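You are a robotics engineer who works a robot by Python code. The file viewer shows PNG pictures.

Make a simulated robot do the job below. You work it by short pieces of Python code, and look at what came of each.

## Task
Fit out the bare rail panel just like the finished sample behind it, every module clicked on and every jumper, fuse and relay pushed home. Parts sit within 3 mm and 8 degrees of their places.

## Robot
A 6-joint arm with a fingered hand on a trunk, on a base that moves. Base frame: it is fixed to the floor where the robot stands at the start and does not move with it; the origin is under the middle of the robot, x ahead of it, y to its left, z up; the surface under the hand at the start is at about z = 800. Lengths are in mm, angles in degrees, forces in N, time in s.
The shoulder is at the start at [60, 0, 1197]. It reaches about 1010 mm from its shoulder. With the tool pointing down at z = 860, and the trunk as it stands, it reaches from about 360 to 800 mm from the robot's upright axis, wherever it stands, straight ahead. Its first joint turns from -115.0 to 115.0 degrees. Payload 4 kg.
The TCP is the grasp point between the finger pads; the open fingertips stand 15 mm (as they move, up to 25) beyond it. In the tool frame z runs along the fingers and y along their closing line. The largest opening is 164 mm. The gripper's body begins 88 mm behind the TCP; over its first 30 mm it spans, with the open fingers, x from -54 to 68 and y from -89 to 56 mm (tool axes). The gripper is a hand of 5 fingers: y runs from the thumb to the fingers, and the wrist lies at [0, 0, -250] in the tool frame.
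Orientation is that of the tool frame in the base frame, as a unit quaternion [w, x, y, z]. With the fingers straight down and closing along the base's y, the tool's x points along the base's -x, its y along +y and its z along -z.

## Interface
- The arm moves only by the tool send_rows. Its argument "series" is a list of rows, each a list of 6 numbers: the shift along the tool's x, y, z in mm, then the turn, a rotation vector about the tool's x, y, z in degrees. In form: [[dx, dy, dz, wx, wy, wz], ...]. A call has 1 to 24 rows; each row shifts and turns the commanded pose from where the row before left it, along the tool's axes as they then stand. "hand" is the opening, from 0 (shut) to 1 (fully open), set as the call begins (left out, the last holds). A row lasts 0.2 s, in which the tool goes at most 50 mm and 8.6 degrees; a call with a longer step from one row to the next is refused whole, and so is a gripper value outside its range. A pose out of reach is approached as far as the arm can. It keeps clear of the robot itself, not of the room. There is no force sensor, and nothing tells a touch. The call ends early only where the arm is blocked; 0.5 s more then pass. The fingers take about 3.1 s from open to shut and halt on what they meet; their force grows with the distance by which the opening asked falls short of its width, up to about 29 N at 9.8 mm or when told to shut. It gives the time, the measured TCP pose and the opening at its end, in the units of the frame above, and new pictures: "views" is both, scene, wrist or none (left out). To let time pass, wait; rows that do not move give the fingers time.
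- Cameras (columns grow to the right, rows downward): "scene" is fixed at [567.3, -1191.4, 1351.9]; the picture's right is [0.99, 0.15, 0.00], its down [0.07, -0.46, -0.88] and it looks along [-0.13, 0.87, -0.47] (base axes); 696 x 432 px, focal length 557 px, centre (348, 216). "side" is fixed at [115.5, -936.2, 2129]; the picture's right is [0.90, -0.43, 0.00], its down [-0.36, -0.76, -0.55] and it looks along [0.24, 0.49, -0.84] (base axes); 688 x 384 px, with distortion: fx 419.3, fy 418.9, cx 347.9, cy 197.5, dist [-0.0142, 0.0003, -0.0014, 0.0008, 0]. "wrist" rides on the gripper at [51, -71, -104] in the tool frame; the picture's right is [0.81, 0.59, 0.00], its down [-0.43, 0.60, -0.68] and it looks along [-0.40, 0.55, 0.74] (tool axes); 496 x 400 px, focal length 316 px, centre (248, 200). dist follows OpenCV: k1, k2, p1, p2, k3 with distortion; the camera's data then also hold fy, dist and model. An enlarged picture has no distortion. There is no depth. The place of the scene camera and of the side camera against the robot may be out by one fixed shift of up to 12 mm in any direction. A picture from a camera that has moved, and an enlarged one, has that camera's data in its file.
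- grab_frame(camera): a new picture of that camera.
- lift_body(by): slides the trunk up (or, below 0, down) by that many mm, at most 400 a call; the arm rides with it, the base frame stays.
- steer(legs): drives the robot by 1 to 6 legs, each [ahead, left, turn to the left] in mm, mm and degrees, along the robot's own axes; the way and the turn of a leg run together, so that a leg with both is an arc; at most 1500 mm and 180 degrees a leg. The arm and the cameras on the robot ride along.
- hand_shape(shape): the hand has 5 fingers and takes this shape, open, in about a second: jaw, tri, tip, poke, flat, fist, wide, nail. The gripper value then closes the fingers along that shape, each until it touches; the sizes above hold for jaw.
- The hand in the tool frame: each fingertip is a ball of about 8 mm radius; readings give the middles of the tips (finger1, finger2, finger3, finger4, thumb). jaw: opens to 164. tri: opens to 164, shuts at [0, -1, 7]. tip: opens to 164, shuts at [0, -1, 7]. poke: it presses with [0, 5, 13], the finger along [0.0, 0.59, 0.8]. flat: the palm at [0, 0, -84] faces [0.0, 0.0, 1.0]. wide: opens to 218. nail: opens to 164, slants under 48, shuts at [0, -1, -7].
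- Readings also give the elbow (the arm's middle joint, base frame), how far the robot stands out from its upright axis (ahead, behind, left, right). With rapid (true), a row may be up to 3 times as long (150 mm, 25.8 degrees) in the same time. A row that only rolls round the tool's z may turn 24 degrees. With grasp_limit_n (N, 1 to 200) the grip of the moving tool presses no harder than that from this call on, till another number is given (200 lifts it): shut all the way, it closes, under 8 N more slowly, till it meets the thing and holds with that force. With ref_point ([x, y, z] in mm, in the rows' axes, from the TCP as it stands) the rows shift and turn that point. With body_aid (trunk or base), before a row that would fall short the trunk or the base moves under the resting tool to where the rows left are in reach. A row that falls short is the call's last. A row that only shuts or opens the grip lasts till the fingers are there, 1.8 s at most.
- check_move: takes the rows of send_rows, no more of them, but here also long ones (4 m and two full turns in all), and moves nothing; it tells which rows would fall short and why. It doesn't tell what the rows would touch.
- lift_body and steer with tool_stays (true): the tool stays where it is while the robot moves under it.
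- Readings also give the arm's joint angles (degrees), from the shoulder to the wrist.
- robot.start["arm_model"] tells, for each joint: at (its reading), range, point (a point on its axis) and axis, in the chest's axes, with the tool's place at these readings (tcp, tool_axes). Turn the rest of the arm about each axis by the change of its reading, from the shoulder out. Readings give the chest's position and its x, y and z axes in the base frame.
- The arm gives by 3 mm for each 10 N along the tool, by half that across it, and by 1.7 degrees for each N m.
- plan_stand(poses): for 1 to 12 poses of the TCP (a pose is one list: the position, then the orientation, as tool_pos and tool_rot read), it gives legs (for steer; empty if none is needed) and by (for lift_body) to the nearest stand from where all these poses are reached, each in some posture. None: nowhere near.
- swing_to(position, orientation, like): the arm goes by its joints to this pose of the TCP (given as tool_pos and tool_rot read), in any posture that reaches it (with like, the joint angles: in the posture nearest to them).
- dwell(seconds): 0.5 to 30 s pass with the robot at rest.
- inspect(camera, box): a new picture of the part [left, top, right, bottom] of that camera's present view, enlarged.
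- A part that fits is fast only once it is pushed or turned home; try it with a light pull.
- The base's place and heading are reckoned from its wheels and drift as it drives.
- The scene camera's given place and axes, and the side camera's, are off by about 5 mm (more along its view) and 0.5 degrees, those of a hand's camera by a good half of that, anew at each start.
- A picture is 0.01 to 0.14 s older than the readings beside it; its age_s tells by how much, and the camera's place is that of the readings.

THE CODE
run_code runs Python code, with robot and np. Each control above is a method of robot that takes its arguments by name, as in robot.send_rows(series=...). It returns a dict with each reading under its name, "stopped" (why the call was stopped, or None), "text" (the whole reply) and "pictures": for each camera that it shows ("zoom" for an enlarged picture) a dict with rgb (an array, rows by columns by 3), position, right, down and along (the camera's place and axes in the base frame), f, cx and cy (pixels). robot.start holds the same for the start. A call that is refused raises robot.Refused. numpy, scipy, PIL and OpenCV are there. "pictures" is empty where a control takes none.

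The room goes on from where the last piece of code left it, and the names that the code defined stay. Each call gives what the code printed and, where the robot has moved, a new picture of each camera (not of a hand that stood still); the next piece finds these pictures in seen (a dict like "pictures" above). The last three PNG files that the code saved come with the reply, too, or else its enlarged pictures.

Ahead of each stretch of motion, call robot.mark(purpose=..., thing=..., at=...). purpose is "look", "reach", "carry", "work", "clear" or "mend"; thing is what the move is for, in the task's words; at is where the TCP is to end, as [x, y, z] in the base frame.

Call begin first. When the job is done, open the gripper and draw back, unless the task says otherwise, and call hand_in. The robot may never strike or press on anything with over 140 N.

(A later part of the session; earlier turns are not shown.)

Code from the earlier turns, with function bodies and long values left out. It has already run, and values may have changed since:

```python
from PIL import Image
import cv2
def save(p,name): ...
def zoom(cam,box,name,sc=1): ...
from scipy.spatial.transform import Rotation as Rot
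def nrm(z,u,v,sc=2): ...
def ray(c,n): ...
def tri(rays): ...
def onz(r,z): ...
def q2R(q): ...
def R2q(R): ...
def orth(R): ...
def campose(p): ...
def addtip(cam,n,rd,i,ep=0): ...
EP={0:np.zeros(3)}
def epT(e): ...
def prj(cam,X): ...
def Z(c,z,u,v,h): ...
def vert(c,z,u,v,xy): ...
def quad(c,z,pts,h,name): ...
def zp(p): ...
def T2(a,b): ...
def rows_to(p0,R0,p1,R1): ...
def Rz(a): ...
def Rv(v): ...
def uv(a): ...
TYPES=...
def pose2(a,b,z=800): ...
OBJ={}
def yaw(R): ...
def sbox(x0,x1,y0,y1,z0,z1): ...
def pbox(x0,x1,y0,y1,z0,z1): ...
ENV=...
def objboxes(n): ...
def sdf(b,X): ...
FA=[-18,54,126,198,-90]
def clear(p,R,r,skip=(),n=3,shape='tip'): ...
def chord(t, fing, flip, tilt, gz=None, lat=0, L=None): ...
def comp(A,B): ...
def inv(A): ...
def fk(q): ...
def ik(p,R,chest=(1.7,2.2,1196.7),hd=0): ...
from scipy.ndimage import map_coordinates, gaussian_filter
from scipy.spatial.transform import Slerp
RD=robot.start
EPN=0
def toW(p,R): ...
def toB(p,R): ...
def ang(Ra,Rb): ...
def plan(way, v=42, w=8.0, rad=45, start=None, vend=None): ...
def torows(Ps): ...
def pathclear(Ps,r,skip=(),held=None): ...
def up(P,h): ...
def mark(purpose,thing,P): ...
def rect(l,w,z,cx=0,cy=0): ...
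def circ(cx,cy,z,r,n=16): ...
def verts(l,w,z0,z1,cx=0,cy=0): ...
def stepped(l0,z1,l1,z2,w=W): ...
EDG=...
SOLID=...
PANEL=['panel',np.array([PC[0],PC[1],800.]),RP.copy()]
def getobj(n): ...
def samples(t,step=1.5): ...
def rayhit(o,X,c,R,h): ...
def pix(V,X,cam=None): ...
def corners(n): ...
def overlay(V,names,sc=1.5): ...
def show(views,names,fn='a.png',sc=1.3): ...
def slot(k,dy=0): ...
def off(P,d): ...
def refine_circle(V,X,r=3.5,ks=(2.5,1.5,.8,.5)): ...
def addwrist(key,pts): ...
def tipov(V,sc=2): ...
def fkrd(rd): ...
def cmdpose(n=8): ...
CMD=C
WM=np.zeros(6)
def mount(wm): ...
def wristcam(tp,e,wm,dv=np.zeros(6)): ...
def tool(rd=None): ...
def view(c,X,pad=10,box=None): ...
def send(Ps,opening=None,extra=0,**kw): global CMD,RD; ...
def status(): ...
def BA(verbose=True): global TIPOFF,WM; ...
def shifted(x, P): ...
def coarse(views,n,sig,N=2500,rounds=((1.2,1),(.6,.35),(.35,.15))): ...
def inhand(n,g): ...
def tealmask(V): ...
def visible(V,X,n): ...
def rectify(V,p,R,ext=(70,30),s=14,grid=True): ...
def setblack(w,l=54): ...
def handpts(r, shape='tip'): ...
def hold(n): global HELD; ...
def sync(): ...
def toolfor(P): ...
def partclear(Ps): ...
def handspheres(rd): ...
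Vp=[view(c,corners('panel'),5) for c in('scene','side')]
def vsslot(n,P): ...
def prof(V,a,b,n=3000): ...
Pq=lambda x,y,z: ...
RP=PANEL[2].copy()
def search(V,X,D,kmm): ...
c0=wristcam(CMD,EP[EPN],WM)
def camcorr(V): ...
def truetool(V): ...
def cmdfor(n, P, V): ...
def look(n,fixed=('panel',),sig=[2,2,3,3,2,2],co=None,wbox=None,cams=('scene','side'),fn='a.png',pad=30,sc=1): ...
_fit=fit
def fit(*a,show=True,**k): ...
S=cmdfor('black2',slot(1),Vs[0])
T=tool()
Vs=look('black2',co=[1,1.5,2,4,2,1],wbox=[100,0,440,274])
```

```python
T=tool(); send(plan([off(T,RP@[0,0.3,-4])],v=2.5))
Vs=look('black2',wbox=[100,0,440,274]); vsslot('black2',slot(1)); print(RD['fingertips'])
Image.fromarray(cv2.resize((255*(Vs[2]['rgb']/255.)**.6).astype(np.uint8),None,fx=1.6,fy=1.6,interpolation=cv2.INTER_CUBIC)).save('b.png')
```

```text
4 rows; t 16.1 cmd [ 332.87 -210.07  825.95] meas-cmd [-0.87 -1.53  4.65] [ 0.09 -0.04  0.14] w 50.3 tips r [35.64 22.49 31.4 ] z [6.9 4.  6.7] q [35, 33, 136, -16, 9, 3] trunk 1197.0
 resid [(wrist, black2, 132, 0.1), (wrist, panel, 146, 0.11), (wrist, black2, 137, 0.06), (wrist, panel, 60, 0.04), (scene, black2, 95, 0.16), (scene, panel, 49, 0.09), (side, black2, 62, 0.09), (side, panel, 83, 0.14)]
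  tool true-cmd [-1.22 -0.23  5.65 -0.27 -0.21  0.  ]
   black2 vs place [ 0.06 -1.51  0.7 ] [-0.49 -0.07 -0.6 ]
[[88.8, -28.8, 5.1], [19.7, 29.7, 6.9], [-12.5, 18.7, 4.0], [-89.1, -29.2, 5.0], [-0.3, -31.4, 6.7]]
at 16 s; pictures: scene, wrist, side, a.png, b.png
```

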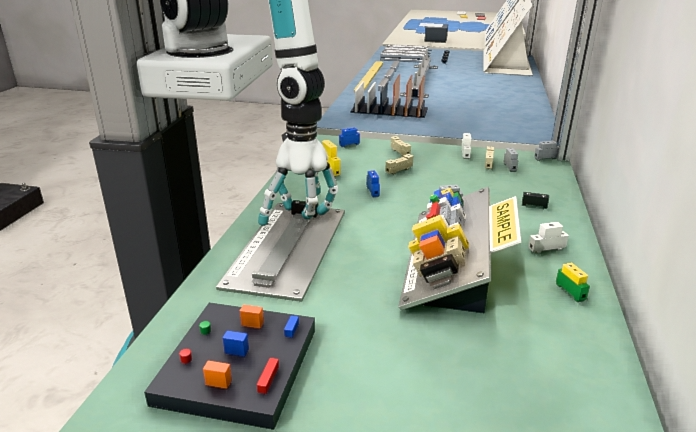

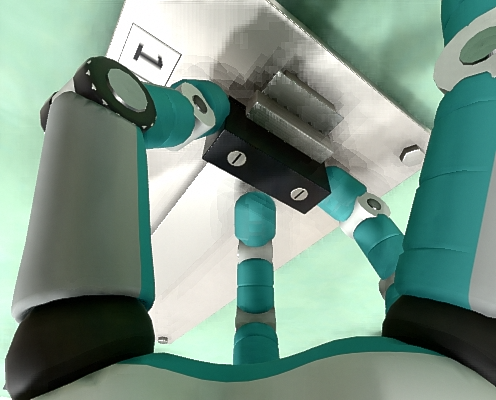

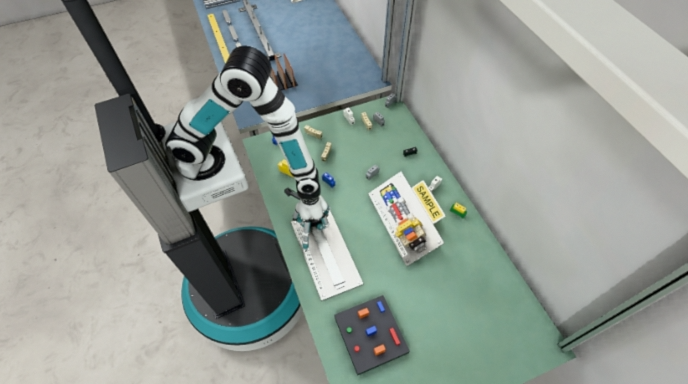

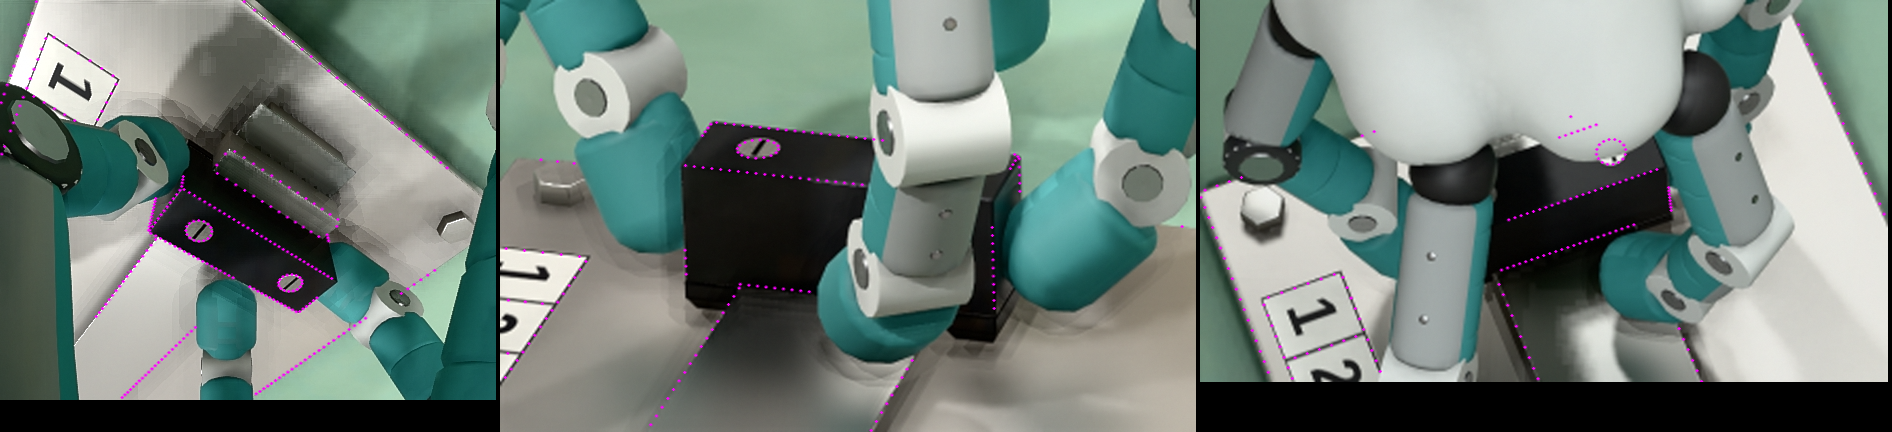

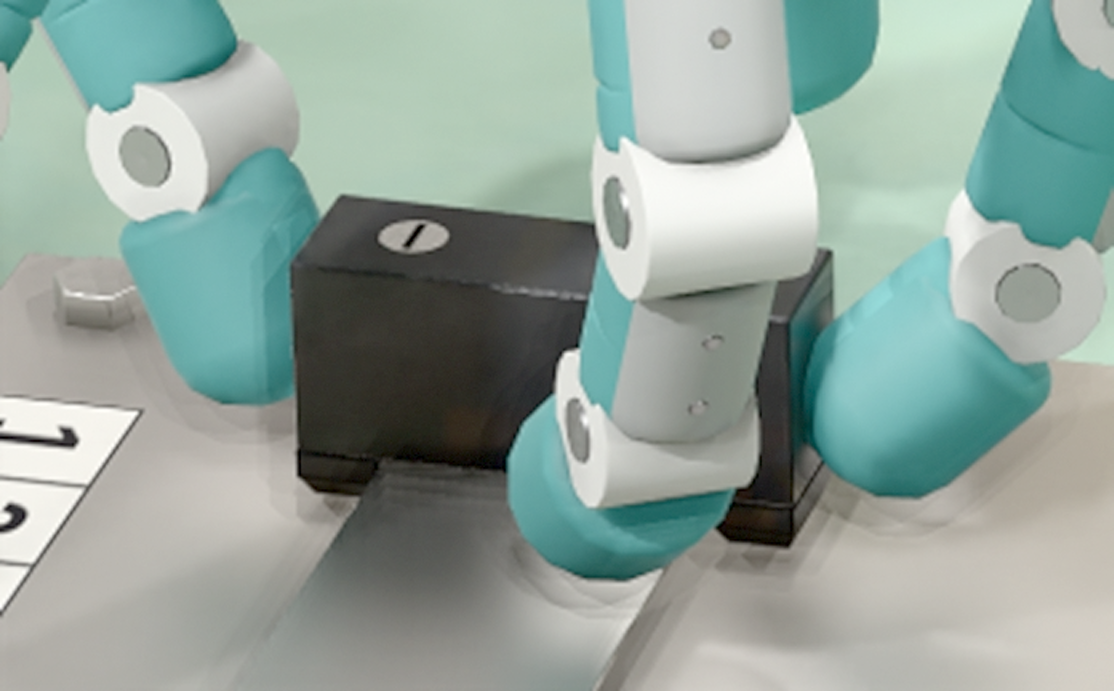

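```python
T=tool(); send(plan([off(T,RP@[0,0.7,7.5])],v=4))
Vs=look('black2',co=[.5,1,2,2,1,1],wbox=[100,0,440,274]); vsslot('black2',slot(1)); print(RD['fingertips'])
```

```text
4 rows; t 17.3 cmd [ 332.91 -209.37  833.45] meas-cmd [-0.61 -0.63  0.75] [-0.13  0.08 -0.12] w 49.6 tips r [35.29 24.86 33.3 ] z [7.  4.5 8. ] q [35, 32, 136, -17, 9, 4] trunk 1197.0
 resid [(wrist, black2, 138, 0.1), (wrist, panel, 154, 0.1), (wrist, black2, 139, 0.08), (wrist, panel, 52, 0.05), (scene, black2, 104, 0.13), (scene, panel, 56, 0.06), (side, black2, 72, 0.1), (side, panel, 90, 0.15)]
  tool true-cmd [-1.08 -0.5   0.6  -0.3  -0.17 -0.08]
   black2 vs place [ 0.07 -1.47  1.01] [-1.71 -0.48 -0.42]
[[88.8, -28.8, 5.1], [20.4, 28.8, 7.0], [-14.2, 20.4, 4.5], [-89.1, -29.2, 5.0], [-0.3, -33.3, 8.0]]
at 17 s; pictures: scene, wrist, side, a.png
```

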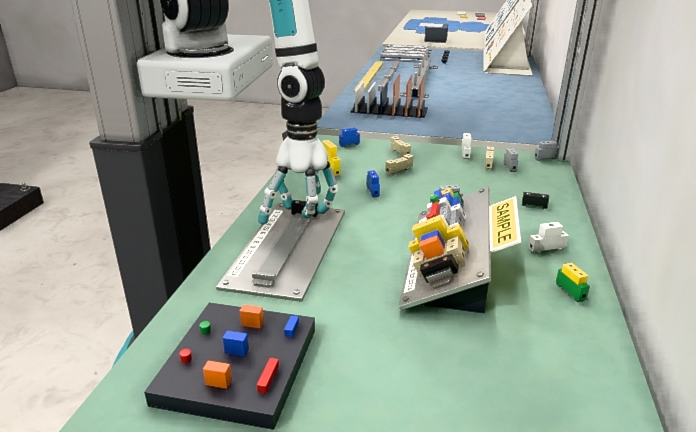

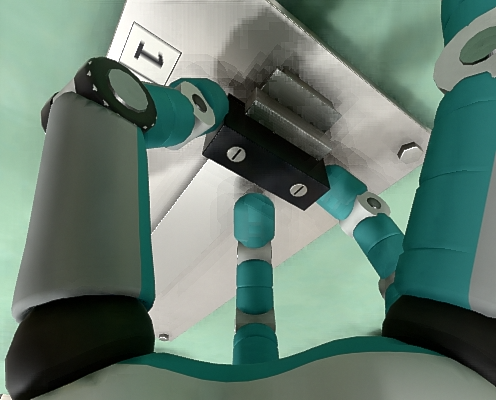

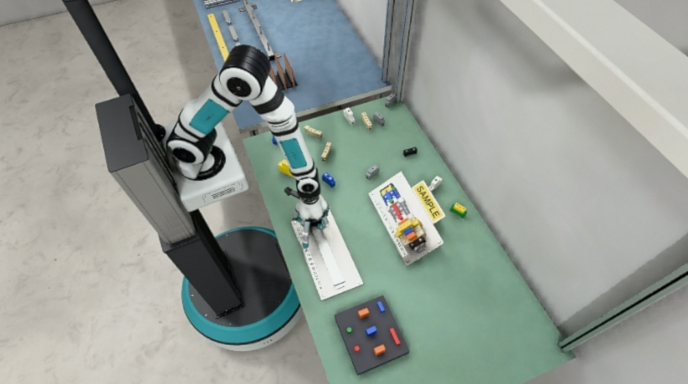

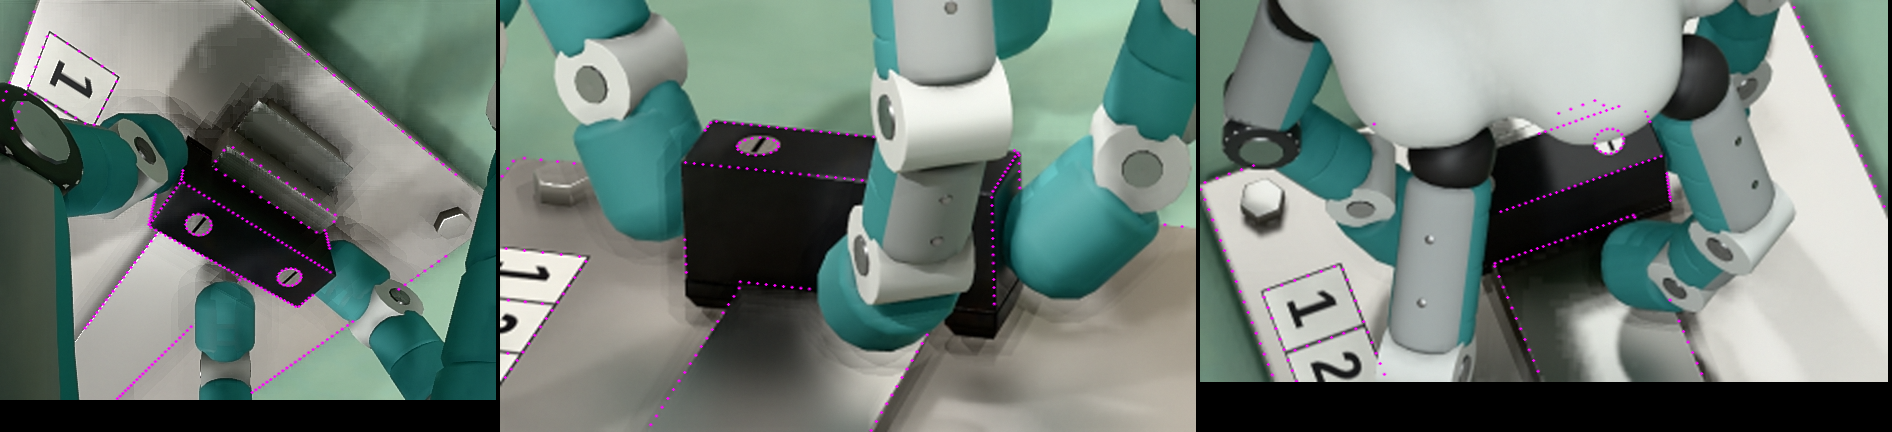

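```python
T=tool(); send(plan([off(T,RP@[0,0.8,3.5])],v=4))
Vs=look('black2',co=[.5,1,2,2,1,1],wbox=[100,0,440,274]); vsslot('black2',slot(1)); print(RD['fingertips'])
```

```text
1 rows; t 18.0 cmd [ 332.96 -208.57  836.95] meas-cmd [-0.46 -2.13 -0.25] [-0.13  0.08 -0.12] w 48.0 tips r [35.53 25.91 34.11] z [6.6 3.7 6.4] q [35, 31, 136, -16, 10, 4] trunk 1197.0
 resid [(wrist, black2, 135, 0.1), (wrist, panel, 161, 0.1), (wrist, black2, 138, 0.07), (wrist, panel, 50, 0.07), (scene, black2, 106, 0.16), (scene, panel, 59, 0.05), (side, black2, 87, 0.08), (side, panel, 89, 0.15)]
  tool true-cmd [-0.67 -0.67  0.08 -0.28 -0.17 -0.08]
   black2 vs place [ 0.05 -1.41  1.13] [-2.39 -0.29 -0.44]
[[88.8, -28.8, 5.1], [20.8, 28.8, 6.6], [-14.6, 21.4, 3.7], [-89.1, -29.2, 5.0], [-0.7, -34.1, 6.4]]
at 18 s; pictures: scene, wrist, side, a.png
```

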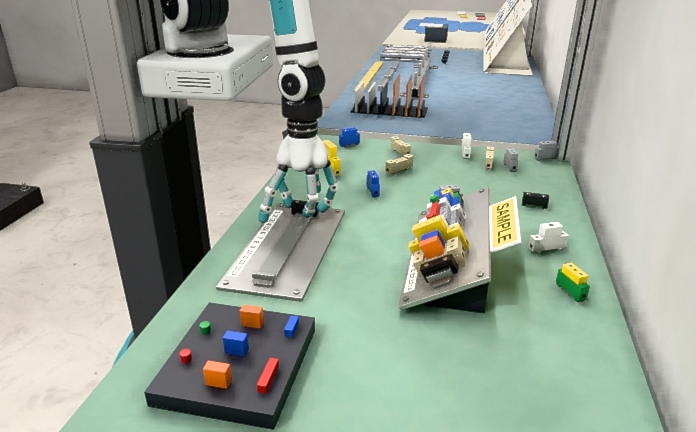

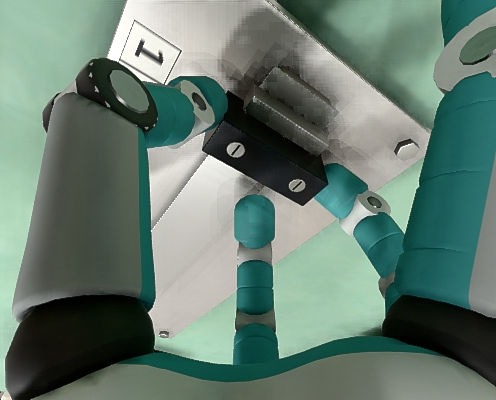

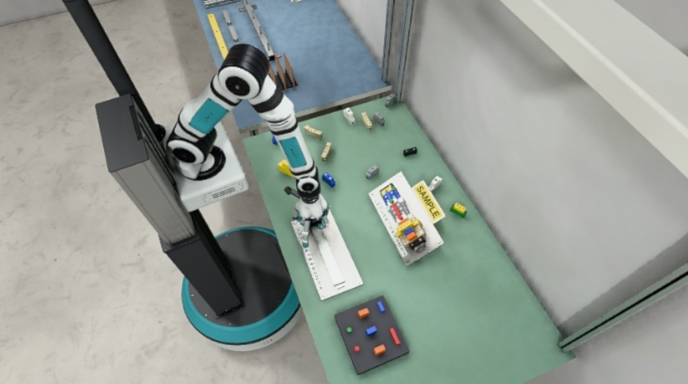

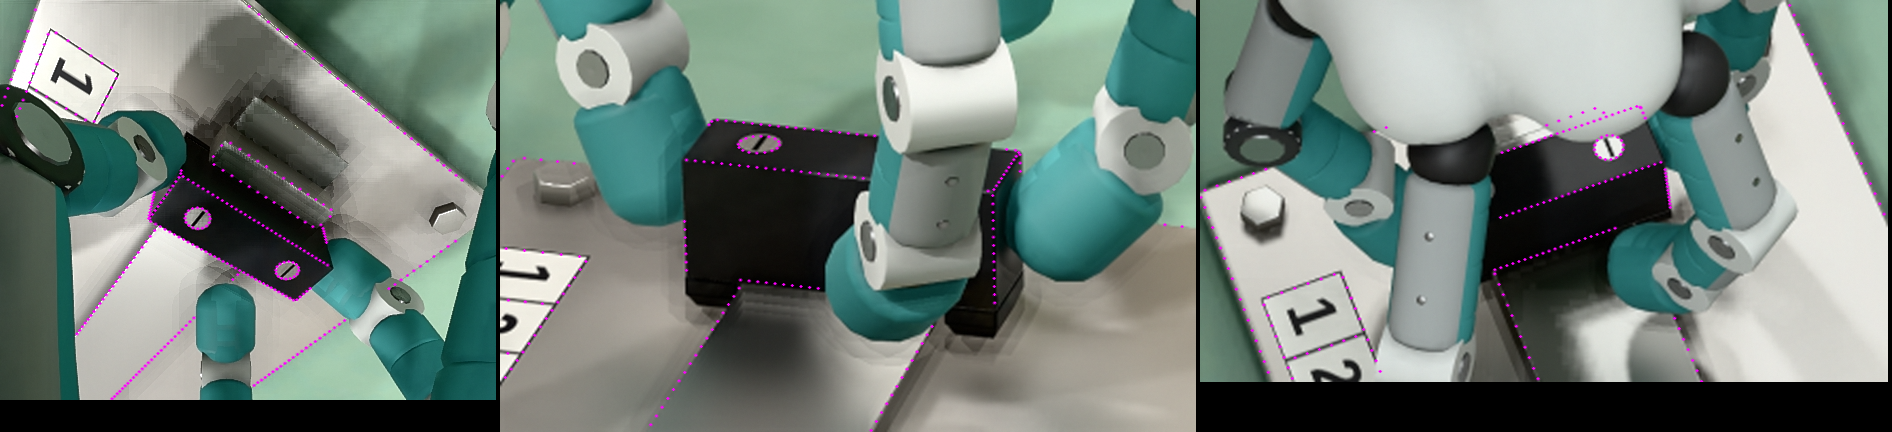

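```python
HELD=None; PLACED={'black2':1}
SEAT=9.2
def slot(k,dy=0): return PANEL[1]+PANEL[2]@np.array([0,(7.5-k)*18+dy,SEAT]),PANEL[2].copy()
def refresh(n,cams=('scene','side'),ks=(2,1.2,.7)):
    Vs=[view(c,corners(n)) for c in cams]; x=fit(Vs,{n:[2,2,.4 if OBJ[n][1][2]>810 else 0,0,0,3 if OBJ[n][0]!='fuse' else 0]},ks=ks,show=False); print(n,x[[0,1,2,5]],OBJ[n][1],round(yaw(OBJ[n][2]),1)); return Vs
for n in OBJ:
    if n not in PLACED: refresh(n)
def chord(t,fing,flip,tilt,gz=None,lat=0,L=None):
    T=TYPES[t]; L=L or T['L']; gz=gz or T['gz']; r=(L+13)/1.902
    nn=uv(-18 if fing==2 else 198); ey=nn; ez=np.array([0,0,-1.]); ex=np.cross(ey,ez); Rt=Rv([tilt,0,0])@np.array([ex,ey,ez])
    p=np.array([0,lat,gz])-Rt@(nn*0.309*r+[0,0,7])
    if flip: p=Rz(180)@p; Rt=Rz(180)@Rt
    return p,Rt,r,fing
def tips(rs,zs): return [list(uv(a)*r+[0,0,z]) for a,r,z in zip(FA,rs,zs)]
def sq(g):
    r=g[2]; return tips([94,r,r-11,94,r-2] if g[3]==2 else [94,r-11,r,94,r-2],[5,7,4,5,7] if g[3]==2 else [5,4,7,5,7])
def chestat(b,tr=0): return np.array([b[0]+2,b[1]+3,1196.7+tr])
def options(n,base,tilts=(0,),gz=None,place=None,s=1,pbase=None):
    for fing in(2,3):
        for flip in(0,1):
            for tilt in tilts:
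                g=chord(OBJ[n][0],fing,flip,tilt,gz); G=comp(OBJ[n][1:],g[:2]); o=g[2]+8
                c=min([clear(*up(G,h),o,[n],2)[0] for h in(0,20,40,60,80,110)]); c2=clear(*G,sq(g),[n],1)[0]
                print(n,'fing',fing,'flip',flip,'tilt',tilt,'open',c,'squeezed',c2,ik(*G,chestat(base)),ik(*up(G,110),chestat(base))[1])
options('earth',(90,-130),(0,5))
```

```text
blue1 [-1.18 -0.72 -0.   -2.13] [360.12 234.   800.  ] 31.9
blue2 [-0.1   0.31 -0.    0.11] [457.92 -54.43 800.  ] 110.8
grey1 [0.05 0.06 0.   0.14] [627.   -95.95 800.  ] 17.4
grey2 [ 0.55  0.16 -0.    0.2 ] [781.33 142.26 800.  ] 102.1
grey3 [ 0.01  0.82 -0.   -0.58] [879.42 219.03 800.  ] 21.4
beige1 [ 0.46  0.54 -0.    0.3 ] [502.4  198.05 800.  ] 123.9
beige2 [-0.37  0.27 -0.    0.08] [508.18  76.85 800.  ] 47.6
beige3 [ 0.57  0.39 -0.    0.14] [730.11 156.79 800.  ] 84.0
black1 [-0.09 -0.65 -0.   -0.53] [812.92 -66.23 800.  ] 172.2
earth [-0.23 -0.89 -0.    0.12] [ 827.79 -387.41  800.  ] 118.8
white1 [ 0.43  0.53 -0.    0.18] [673.67 212.82 800.  ] 92.6
white2 [ 0.66  0.07 -0.   -0.  ] [ 810.66 -251.59  800.  ] 23.3
yel [-0.73  0.83 -0.    0.02] [338.75  49.1  800.  ] 124.8
o1 [ 0.58 -0.86 -0.01  0.14] [ 340.71 -580.04  825.75] -3.5
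rb [ 0.66 -0.94 -0.04  0.12] [ 337.07 -639.74  825.67] -3.3
o2 [ 0.84 -1.01 -0.01  0.2 ] [ 333.28 -699.69  825.92] -3.6
jb [-0.78 -0.6  -0.06  0.14] [ 400.32 -583.54  825.92] 86.6
jr [-0.84 -0.79  0.02  0.08] [ 394.32 -683.36  826.46] 86.6
fg [ 0.54 -1.   -0.06  0.  ] [ 279.1  -606.24  825.83] -3.5
fr [ 0.67 -1.09 -0.02  0.  ] [ 275.44 -666.08  825.93] -3.5
earth fing 2 flip 0 tilt 0 open (-60.2, 'wall', 'f4') squeezed (-37.2, 'wall', 'f4') (array([  20.,   76.,   40.,   -0.,   63., -121.]), 0.0) 0.0
earth fing 2 flip 0 tilt 5 open (-61.2, 'wall', 'f4') squeezed (-37.2, 'wall', 'f4') (array([  19.,   82.,   29.,   -4.,   72., -119.]), 0.0) 0.0
earth fing 2 flip 1 tilt 0 open (-27.5, 'wall', 'f1') squeezed (-8.1, 'wall', 'f1') (array([21., 73., 47., -0., 61., 58.]), 0.0) 0.0
earth fing 2 flip 1 tilt 5 open (-25.9, 'wall', 'f1') squeezed (-7.6, 'wall', 'f1') (array([23., 70., 53.,  5., 54., 54.]), 0.0) 0.0
earth fing 3 flip 0 tilt 0 open (-5.3, 'wall', 'f2p') squeezed (4.5, 'wall', 'f2p') (array([20., 76., 40., -0., 63., 23.]), 0.0) 0.0
earth fing 3 flip 0 tilt 5 open (-8.3, 'wall', 'f2p') squeezed (-8.0, 'wall', 'wrist') (array([19., 82., 29., -4., 72., 25.]), 0.0) 0.0
earth fing 3 flip 1 tilt 0 open (-27.5, 'wall', 'f4') squeezed (-8.1, 'wall', 'f4') (array([  21.,   73.,   47.,   -0.,   61., -158.]), 0.0) 0.0
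earth fing 3 flip 1 tilt 5 open (-25.9, 'wall', 'f4') squeezed (-7.6, 'wall', 'f4') (array([  23.,   70.,   53.,    5.,   54., -162.]), 0.0) 0.0
at 18 s; pictures: 220_zoom.png, 221_zoom.png, 222_zoom.png
```

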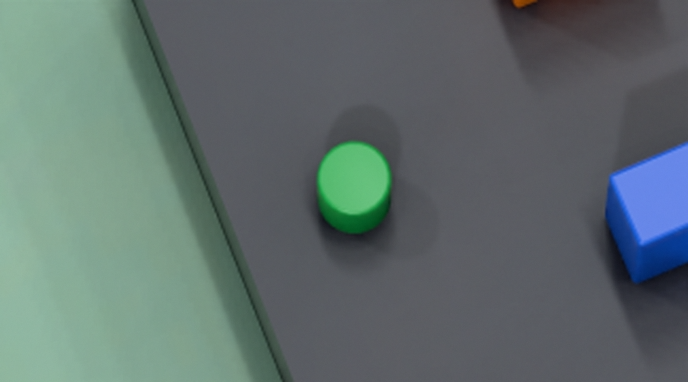

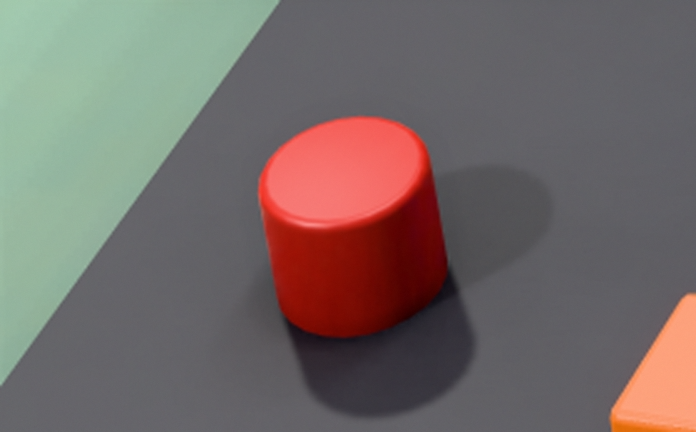

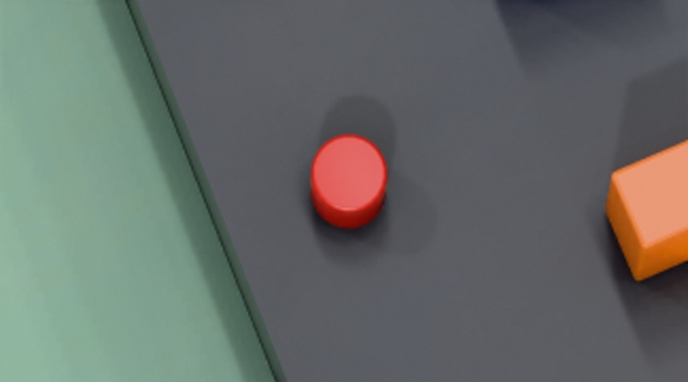

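```python
def handov(V,sc=1.3):
    im=cv2.resize(V['rgb'],None,fx=sc,fy=sc,interpolation=cv2.INTER_CUBIC); p,R=tool(V['rd']); P,Rr,Lb=handpts(V['rd']['fingertips'])
    for X,r in zip(p+P@R.T,Rr):
        u=(pix(V,X)+.5)*sc-.5; cv2.circle(im,(int(u[0]*16),int(u[1]*16)),int(r*V['f']*sc/((X-V['cam'][0])@V['cam'][1][2])*16),(255,0,255),1,cv2.LINE_AA,4)
    return im
p,R=tool(); Vh=view('scene',[p+[-100,0,-10],p+[100,0,200]],15); Image.fromarray(handov(Vh,2)).save('a.png')
Vh=view('scene',[p+[-100,0,100],p+[100,0,400]],15); Image.fromarray(handov(Vh,1.5)).save('b.png')
for tilt in(-6,-10,-14):
    g=chord('term',3,0,tilt); G=comp(OBJ['earth'][1:],g[:2])
    print(tilt,[clear(*up(G,h),g[2]+7,['earth'],2) for h in(0,30,50,60,70,90)],clear(*G,sq(g),['earth']),ik(*G,chestat((70,-100))))
```

```text
-6 [[(-0.7, 'wall', 'f2p'), (28.7, 'sign', 'f4')], [(-0.7, 'wall', 'f2p'), (13.4, 'sign', 'f4')], [(-0.7, 'wall', 'f2p'), (6.9, 'sign', 'f4')], [(-0.7, 'wall', 'f2p'), (6.4, 'sign', 'f4')], [(-0.7, 'wall', 'f2p'), (7.7, 'sign', 'f4')], [(-0.7, 'wall', 'f2p'), (18.7, 'sign', 'f4')]] [(8.3, 'wall', 'f2p'), (25.6, 'table', 'f4'), (39.9, 'sign', 'f4')] (array([24., 81., 31.,  5., 64., 17.]), 0.0)
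-10 [[(2.3, 'wall', 'f2p'), (29.1, 'sign', 'f4')], [(2.3, 'wall', 'f2p'), (14.9, 'sign', 'f4')], [(2.3, 'wall', 'f2p'), (7.9, 'sign', 'f4')], [(2.3, 'wall', 'f2p'), (6.2, 'sign', 'f4')], [(2.3, 'wall', 'f2p'), (6.3, 'sign', 'f4')], [(2.3, 'wall', 'f2p'), (13.2, 'sign', 'f4')]] [(11.1, 'wall', 'f2p'), (19.6, 'table', 'f4'), (38.2, 'sign', 'f4')] (array([25., 77., 39.,  9., 58., 14.]), 0.0)
-14 [[(5.5, 'wall', 'f2p'), (22.7, 'table', 'f4')], [(5.5, 'wall', 'f2p'), (16.1, 'sign', 'f4')], [(5.5, 'wall', 'f2p'), (9.2, 'sign', 'f4')], [(5.5, 'wall', 'f2p'), (6.9, 'sign', 'f4')], [(5.5, 'wall', 'f2p'), (5.9, 'sign', 'f4')], [(5.5, 'wall', 'f2p'), (9.1, 'sign', 'f4')]] [(13.8, 'table', 'f4'), (14.0, 'wall', 'f2p'), (36.0, 'sign', 'f4')] (array([26., 74., 45., 14., 54., 10.]), 0.0)
at 18 s; pictures: a.png, b.png
```

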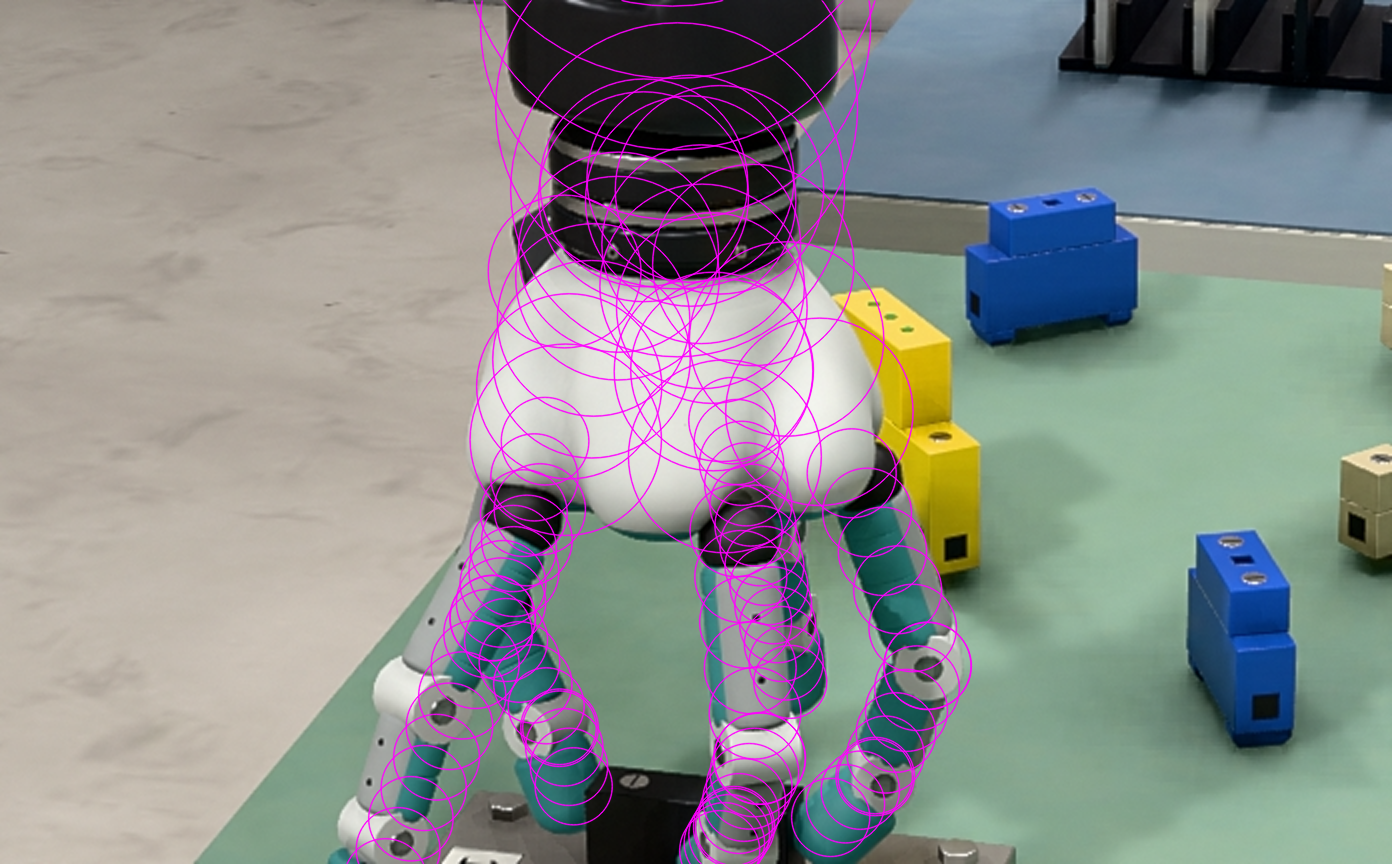

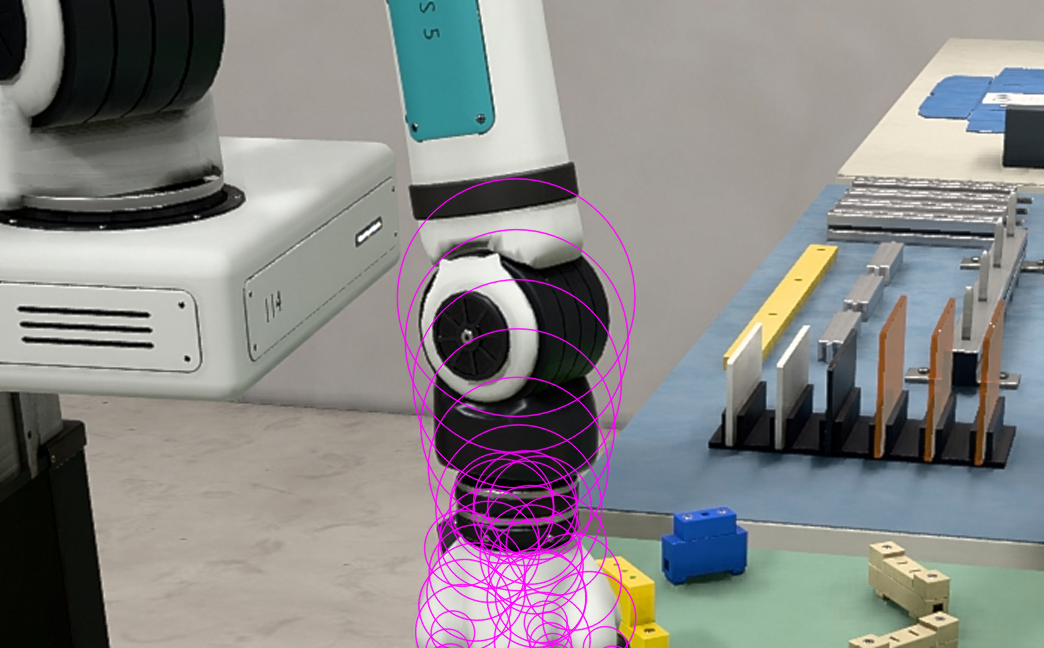

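```python
def chord(t,fing,flip,tilt,gz=None,lat=0,L=None):
    T=TYPES[t]; L=L or T['L']; gz=gz or T['gz']; r=(L+16)/1.902
    nn=uv(-18 if fing==2 else 198); ey=nn; ez=np.array([0,0,-1.]); ex=np.cross(ey,ez); Rt=Rv([tilt,0,0])@np.array([ex,ey,ez])
    p=np.array([0,lat,gz])-Rt@(nn*0.309*r+[0,0,7])
    if flip: p=Rz(180)@p; Rt=Rz(180)@Rt
    return p,Rt,r,fing
def sq(g):
    r=g[2]; return tips([94,r-1,r-13,94,r-4] if g[3]==2 else [94,r-13,r-1,94,r-4],[5,7,4,5,9] if g[3]==2 else [5,4,7,5,9])
def hold_still(n): T=tool(); return [T]*(n+1)
g=chord('term',3,0,-14); G=comp(OBJ['earth'][1:],g[:2]); Hi=off(G,[-4,-18,135]); B=np.array([70,-100,0.])
T=tool()
Ps=plan([off(T,[0,0,60]),(np.array([500,-250,1015]),Slerp([0,1],Rot.from_matrix([T[1],G[1]]))(.5).as_matrix()),off(Hi,-B+[0,0,12])],rad=50)
print(len(Ps),pathclear(Ps,40,['black2']),[clear(*off(Hi,-B*a+[0,0,12]),36,[],1) for a in(1,.75,.5,.25,0)])
print([ik(*P)[0].tolist() for P in Ps[::4]],ik(*Ps[-1]))
mark('clear','black end clamp module',off(T,[0,0,60]))
send(hold_still(2),opening=68)
mark('reach','green-yellow earth terminal module',G)
send(Ps,opening=57)
def drive(legs,**kw):
    global RD,CMD,EPN
    RD=robot.steer(legs=legs,**kw); print('steer',RD['stopped'],RD['robot x, y, heading'],RD['tool_pos']); CMD=cmdpose()[0]; RD['cmd']=CMD; EP[EPN+1]=EP[EPN].copy(); EPN+=1; sync(); status()
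drive([[70,-100,0]])
Vw=view('wrist',None,box=[0,0,496,400]); show([Vw],['earth','white2','black1'],'a.png',2)
```

```text
16 [(13.6, 'stopF', 'f2t', 1), (16.2, 'rail', 'f3t', 1), (20.5, 'panel', 'f2t', 1), (27.1, 'smods', 'f4', 13)] [[(39.7, 'smods', 'f4')], [(55.4, 'smods', 'f4')], [(45.5, 'wall', 'f2p')], [(26.4, 'wall', 'f2p')], [(7.3, 'wall', 'f2p')]]
[[36.0, 32.0, 137.0, -16.0, 10.0, 3.0], [34.0, 19.0, 130.0, -0.0, 29.0, -7.0], [31.0, 26.0, 106.0, 8.0, 45.0, -3.0], [28.0, 47.0, 72.0, 12.0, 55.0, 6.0]] (array([27., 62., 46., 13., 65., 11.]), 0.0)
2 rows; t 19.6 cmd [ 332.96 -208.57  836.95] meas-cmd [-0.76 -1.83  2.35] [-0.13  0.08 -0.12] w 69.4 tips r [42.56 42.36 41.71] z [6.3 6.  6.2] q [35, 31, 137, -15, 10, 3] trunk 1197.1
15 rows; t 23.1 cmd [ 760.04 -301.97  997.49] meas-cmd [-0.54 -1.43 -0.59] [ 0.06  0.06 -0.13] w 57.7 tips r [35.64 37.28 37.11] z [6.1 6.1 6. ] q [27, 61, 46, 12, 64, 11] trunk 1196.8
steer None [71.2, -100.3, 0.0] [830.3, -403.1, 997.2]
t 24.7 cmd [ 830.08 -402.75  996.52] meas-cmd [ 0.22 -0.35  0.68] [-0.11 -0.02 -0.13] w 57.7 tips r [35.64 37.28 37.11] z [6.1 6.1 6. ] q [27, 61, 46, 12, 64, 11] trunk 1196.7
at 25 s; pictures: scene, wrist, side, a.png
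```

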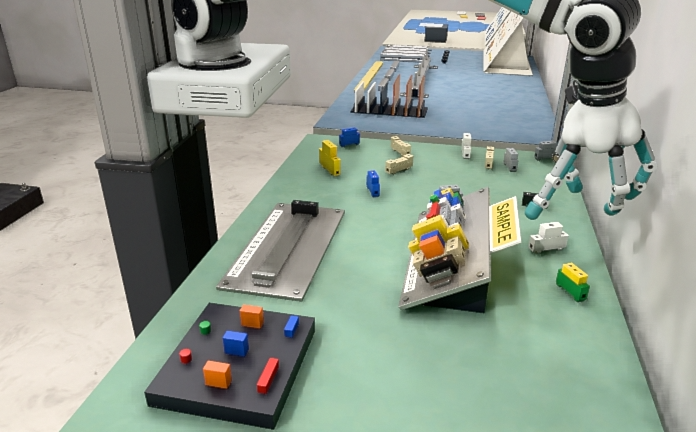

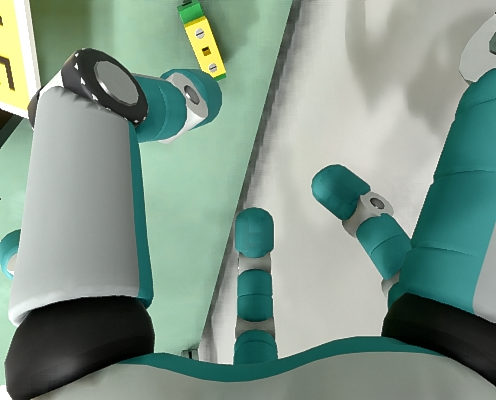

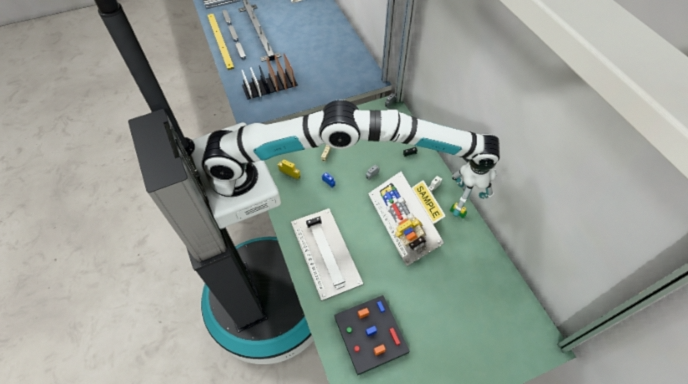

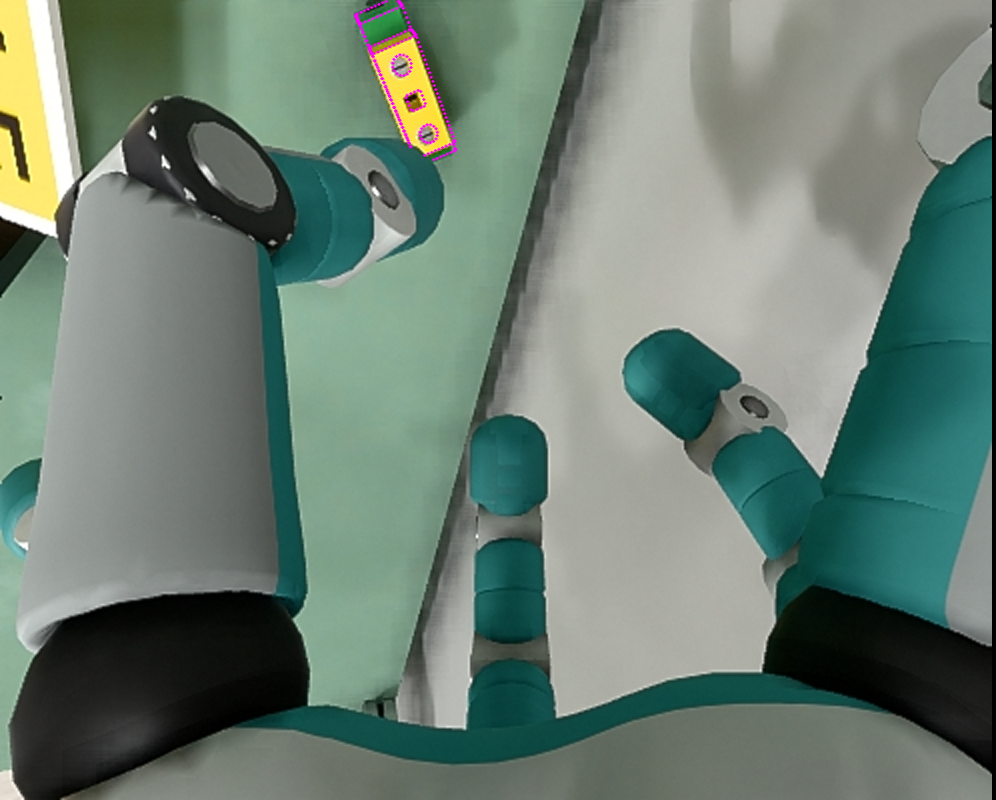

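```python
def recheck(n,k,cams=('scene','side'),fn=None):
    Vs=[view(c,corners(n)) for c in cams]; fit(Vs,{n:[1,1.5,1,2,1,1]},ks=(1.2,.7,.5),show='r'); vsslot(n,slot(k))
    if fn: show(Vs,[n],fn,1)
recheck('black2',1)
def localize(names,pad=15,fn=None,ks=(3,2,1.2,.7,.5),sig=[2,2,1.5,.2,.2,.3]):
    X=np.vstack([corners(n) for n in names]); V=view('wrist',X,pad); fit([V],{},names,camsig=sig,ks=ks,show='r'); x=camcorr(V); print('  tool true-cmd',x)
    if fn: show([V],names,fn,1.5)
    return V,x
V,x=localize(['earth'])
Gc=shifted(np.r_[x[:3],0,0,0],G)
Ps=plan([off(Gc,[-2,-16,60]),off(Gc,[0,0,22]),Gc],v=30,rad=15); print(len(Ps),pathclear([(p+x[:3],R) for p,R in Ps],36.5))
send(Ps)
V,x=localize(['earth'],25,'a.png'); print('needed',OBJ['earth'][2].T@(G[0]-truetool(V)[0]))
```

```text
resid [(scene, black2, 190, 0.16), (side, black2, 189, 0.08)]
   black2 vs place [-0.12 -0.88  0.09] [-1.42  0.08 -0.34]
 resid [(wrist, earth, 185, 0.08)]
  tool true-cmd [ 0.84  0.76  0.04  0.04 -0.05  0.27]
8 [(3.1, 'earth', 'tht', 7), (4.3, 'wall', 'f2p', 6), (15.1, 'sign', 'f4', 5), (22.9, 'table', 'f4', 7)]
7 rows; t 26.5 cmd [ 833.2  -384.73  850.46] meas-cmd [-1.1   0.23 -1.26] [ 0.12  0.21 -0.11] w 57.7 tips r [35.64 37.28 37.11] z [6.1 6.1 6. ] q [26, 73, 46, 14, 52, 9] trunk 1196.8
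 resid [(wrist, earth, 182, 0.13)]
  tool true-cmd [-0.65  0.78 -0.24  0.02  0.01  0.13]
needed [-0.73 -1.3   0.28]
at 26 s; pictures: scene, wrist, side, a.png
```

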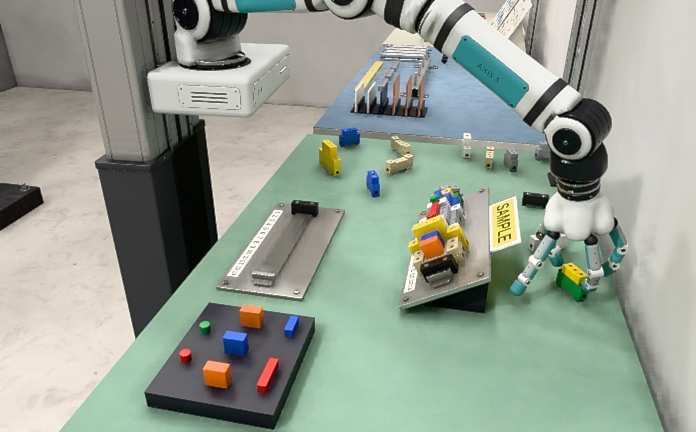

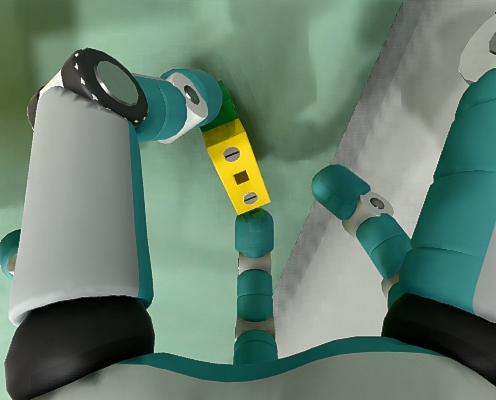

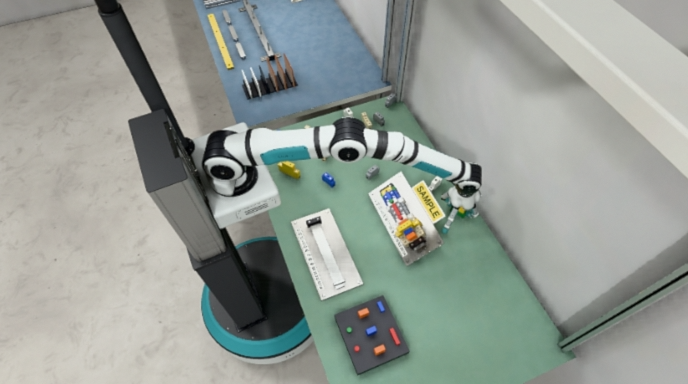

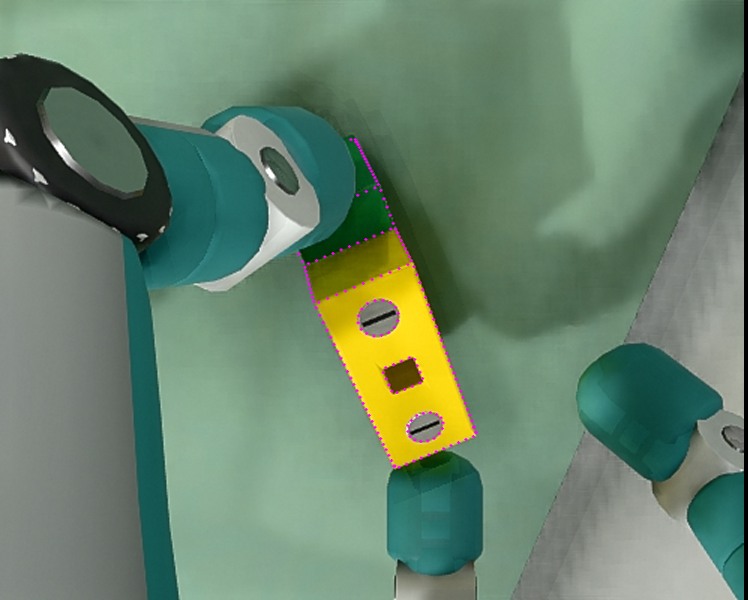

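```python
Va=view('scene',corners('earth'),28); Vb=view('side',corners('earth'),28); Image.fromarray(tipov(Va,2)).save('a.png')
```

```text
at 26 s; pictures: a.png
```

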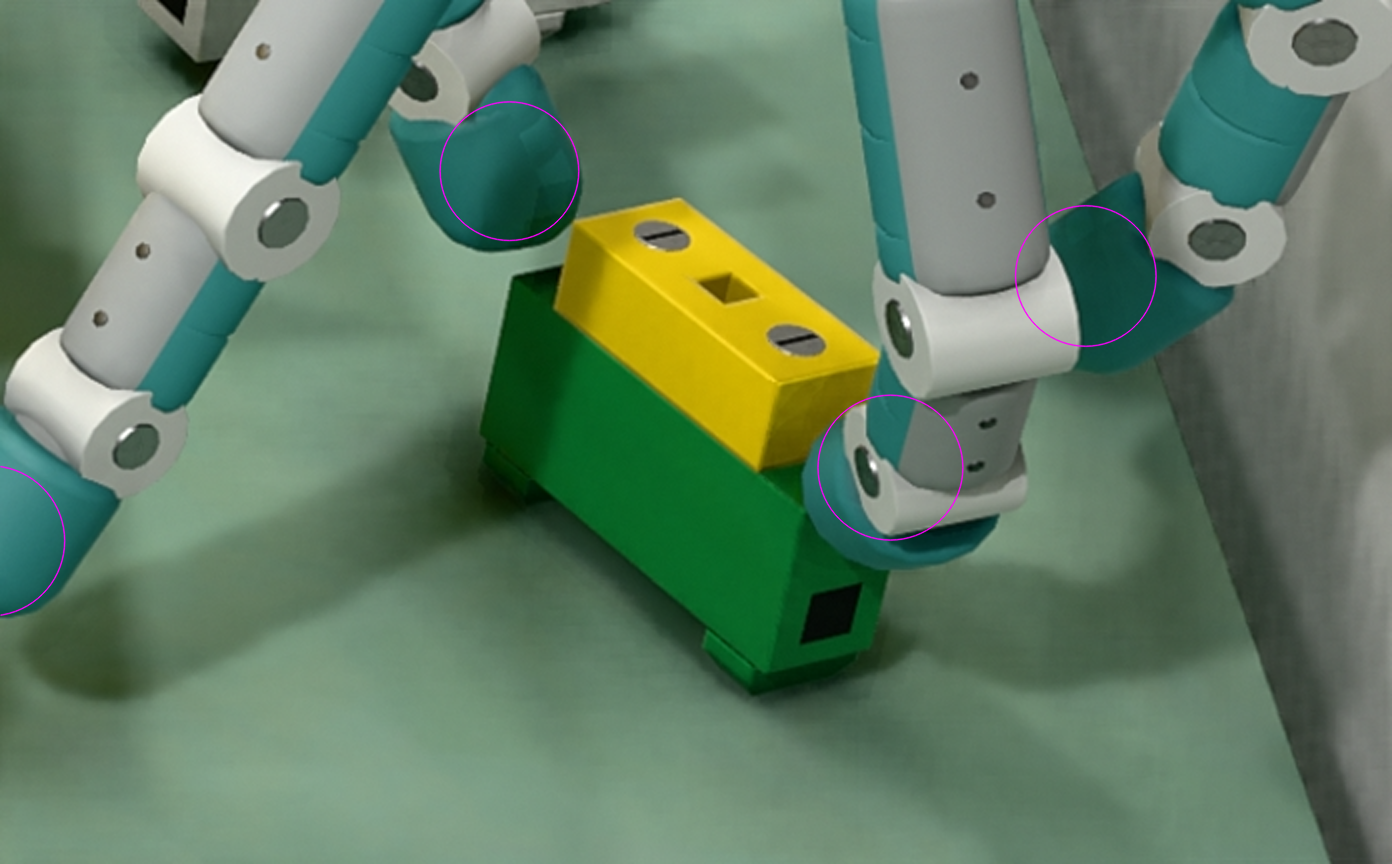

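```python
def closeon(n,g,V,short=11,dz=0,lead=0):
    G=comp(OBJ[n][1:],g[:2]); d=G[0]-truetool(V)[0]+[0,0,dz]
    send(plan([off(tool(),d)],v=3),opening=2*g[2]-16-short,extra=2)
def measure_hand(n,g,x,fn='a.png',cams=()):
    V=view('wrist',corners(n),12); p,R=tool(); c0=V['cam']; Rc=Rv(x[3:]); V['cam']=(p+x[:3]+Rc@(c0[0]-p),c0[1]@Rc.T); Vs=[V]+[view(c,corners(n),15) for c in cams]
    coarse(Vs,n,[2.5,3.5,2,5,1.5,3]); fit(Vs,{n:[3,3,2,5,2,3]},ks=(1.2,.7,.5),show='r')
    global HELD
    HELD=(n,comp(inv(truetool(V)),OBJ[n][1:])); p,R=comp(g[:2],HELD[1]); a=np.array([0,0,TYPES[OBJ[n][0]]['gz']]); print('  in hand vs plan: shift',p+R@a-a,'turn',Rot.from_matrix(R).as_euler('xyz',degrees=True))
    if fn: show(Vs,[n],fn,1.1)
    return Vs
closeon('earth',g,V,dz=-.3); print(RD['fingertips'])
Vs=measure_hand('earth',g,x,cams=('scene',))
```

```text
3 rows; t 27.5 cmd [ 834.69 -384.75  850.43] meas-cmd [-0.59  0.35 -0.23] [-0.   -0.09 -0.14] w 43.7 tips r [11.11 35.86 24.91] z [-2.6  7.7  4.8] q [25, 73, 46, 14, 53, 9] trunk 1196.7
[[107.4, -34.5, -5.4], [7.6, 8.1, -2.6], [-13.8, 33.1, 7.7], [-105.2, -33.8, -4.0], [0.7, -24.9, 4.8]]
 resid [(wrist, earth, 179, 0.23), (scene, earth, 196, 0.18)]
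  in hand vs plan: shift [-4.85 -3.37  1.95] turn [-3.04 -1.92  3.9 ]
at 27 s; pictures: scene, wrist, side, a.png
```

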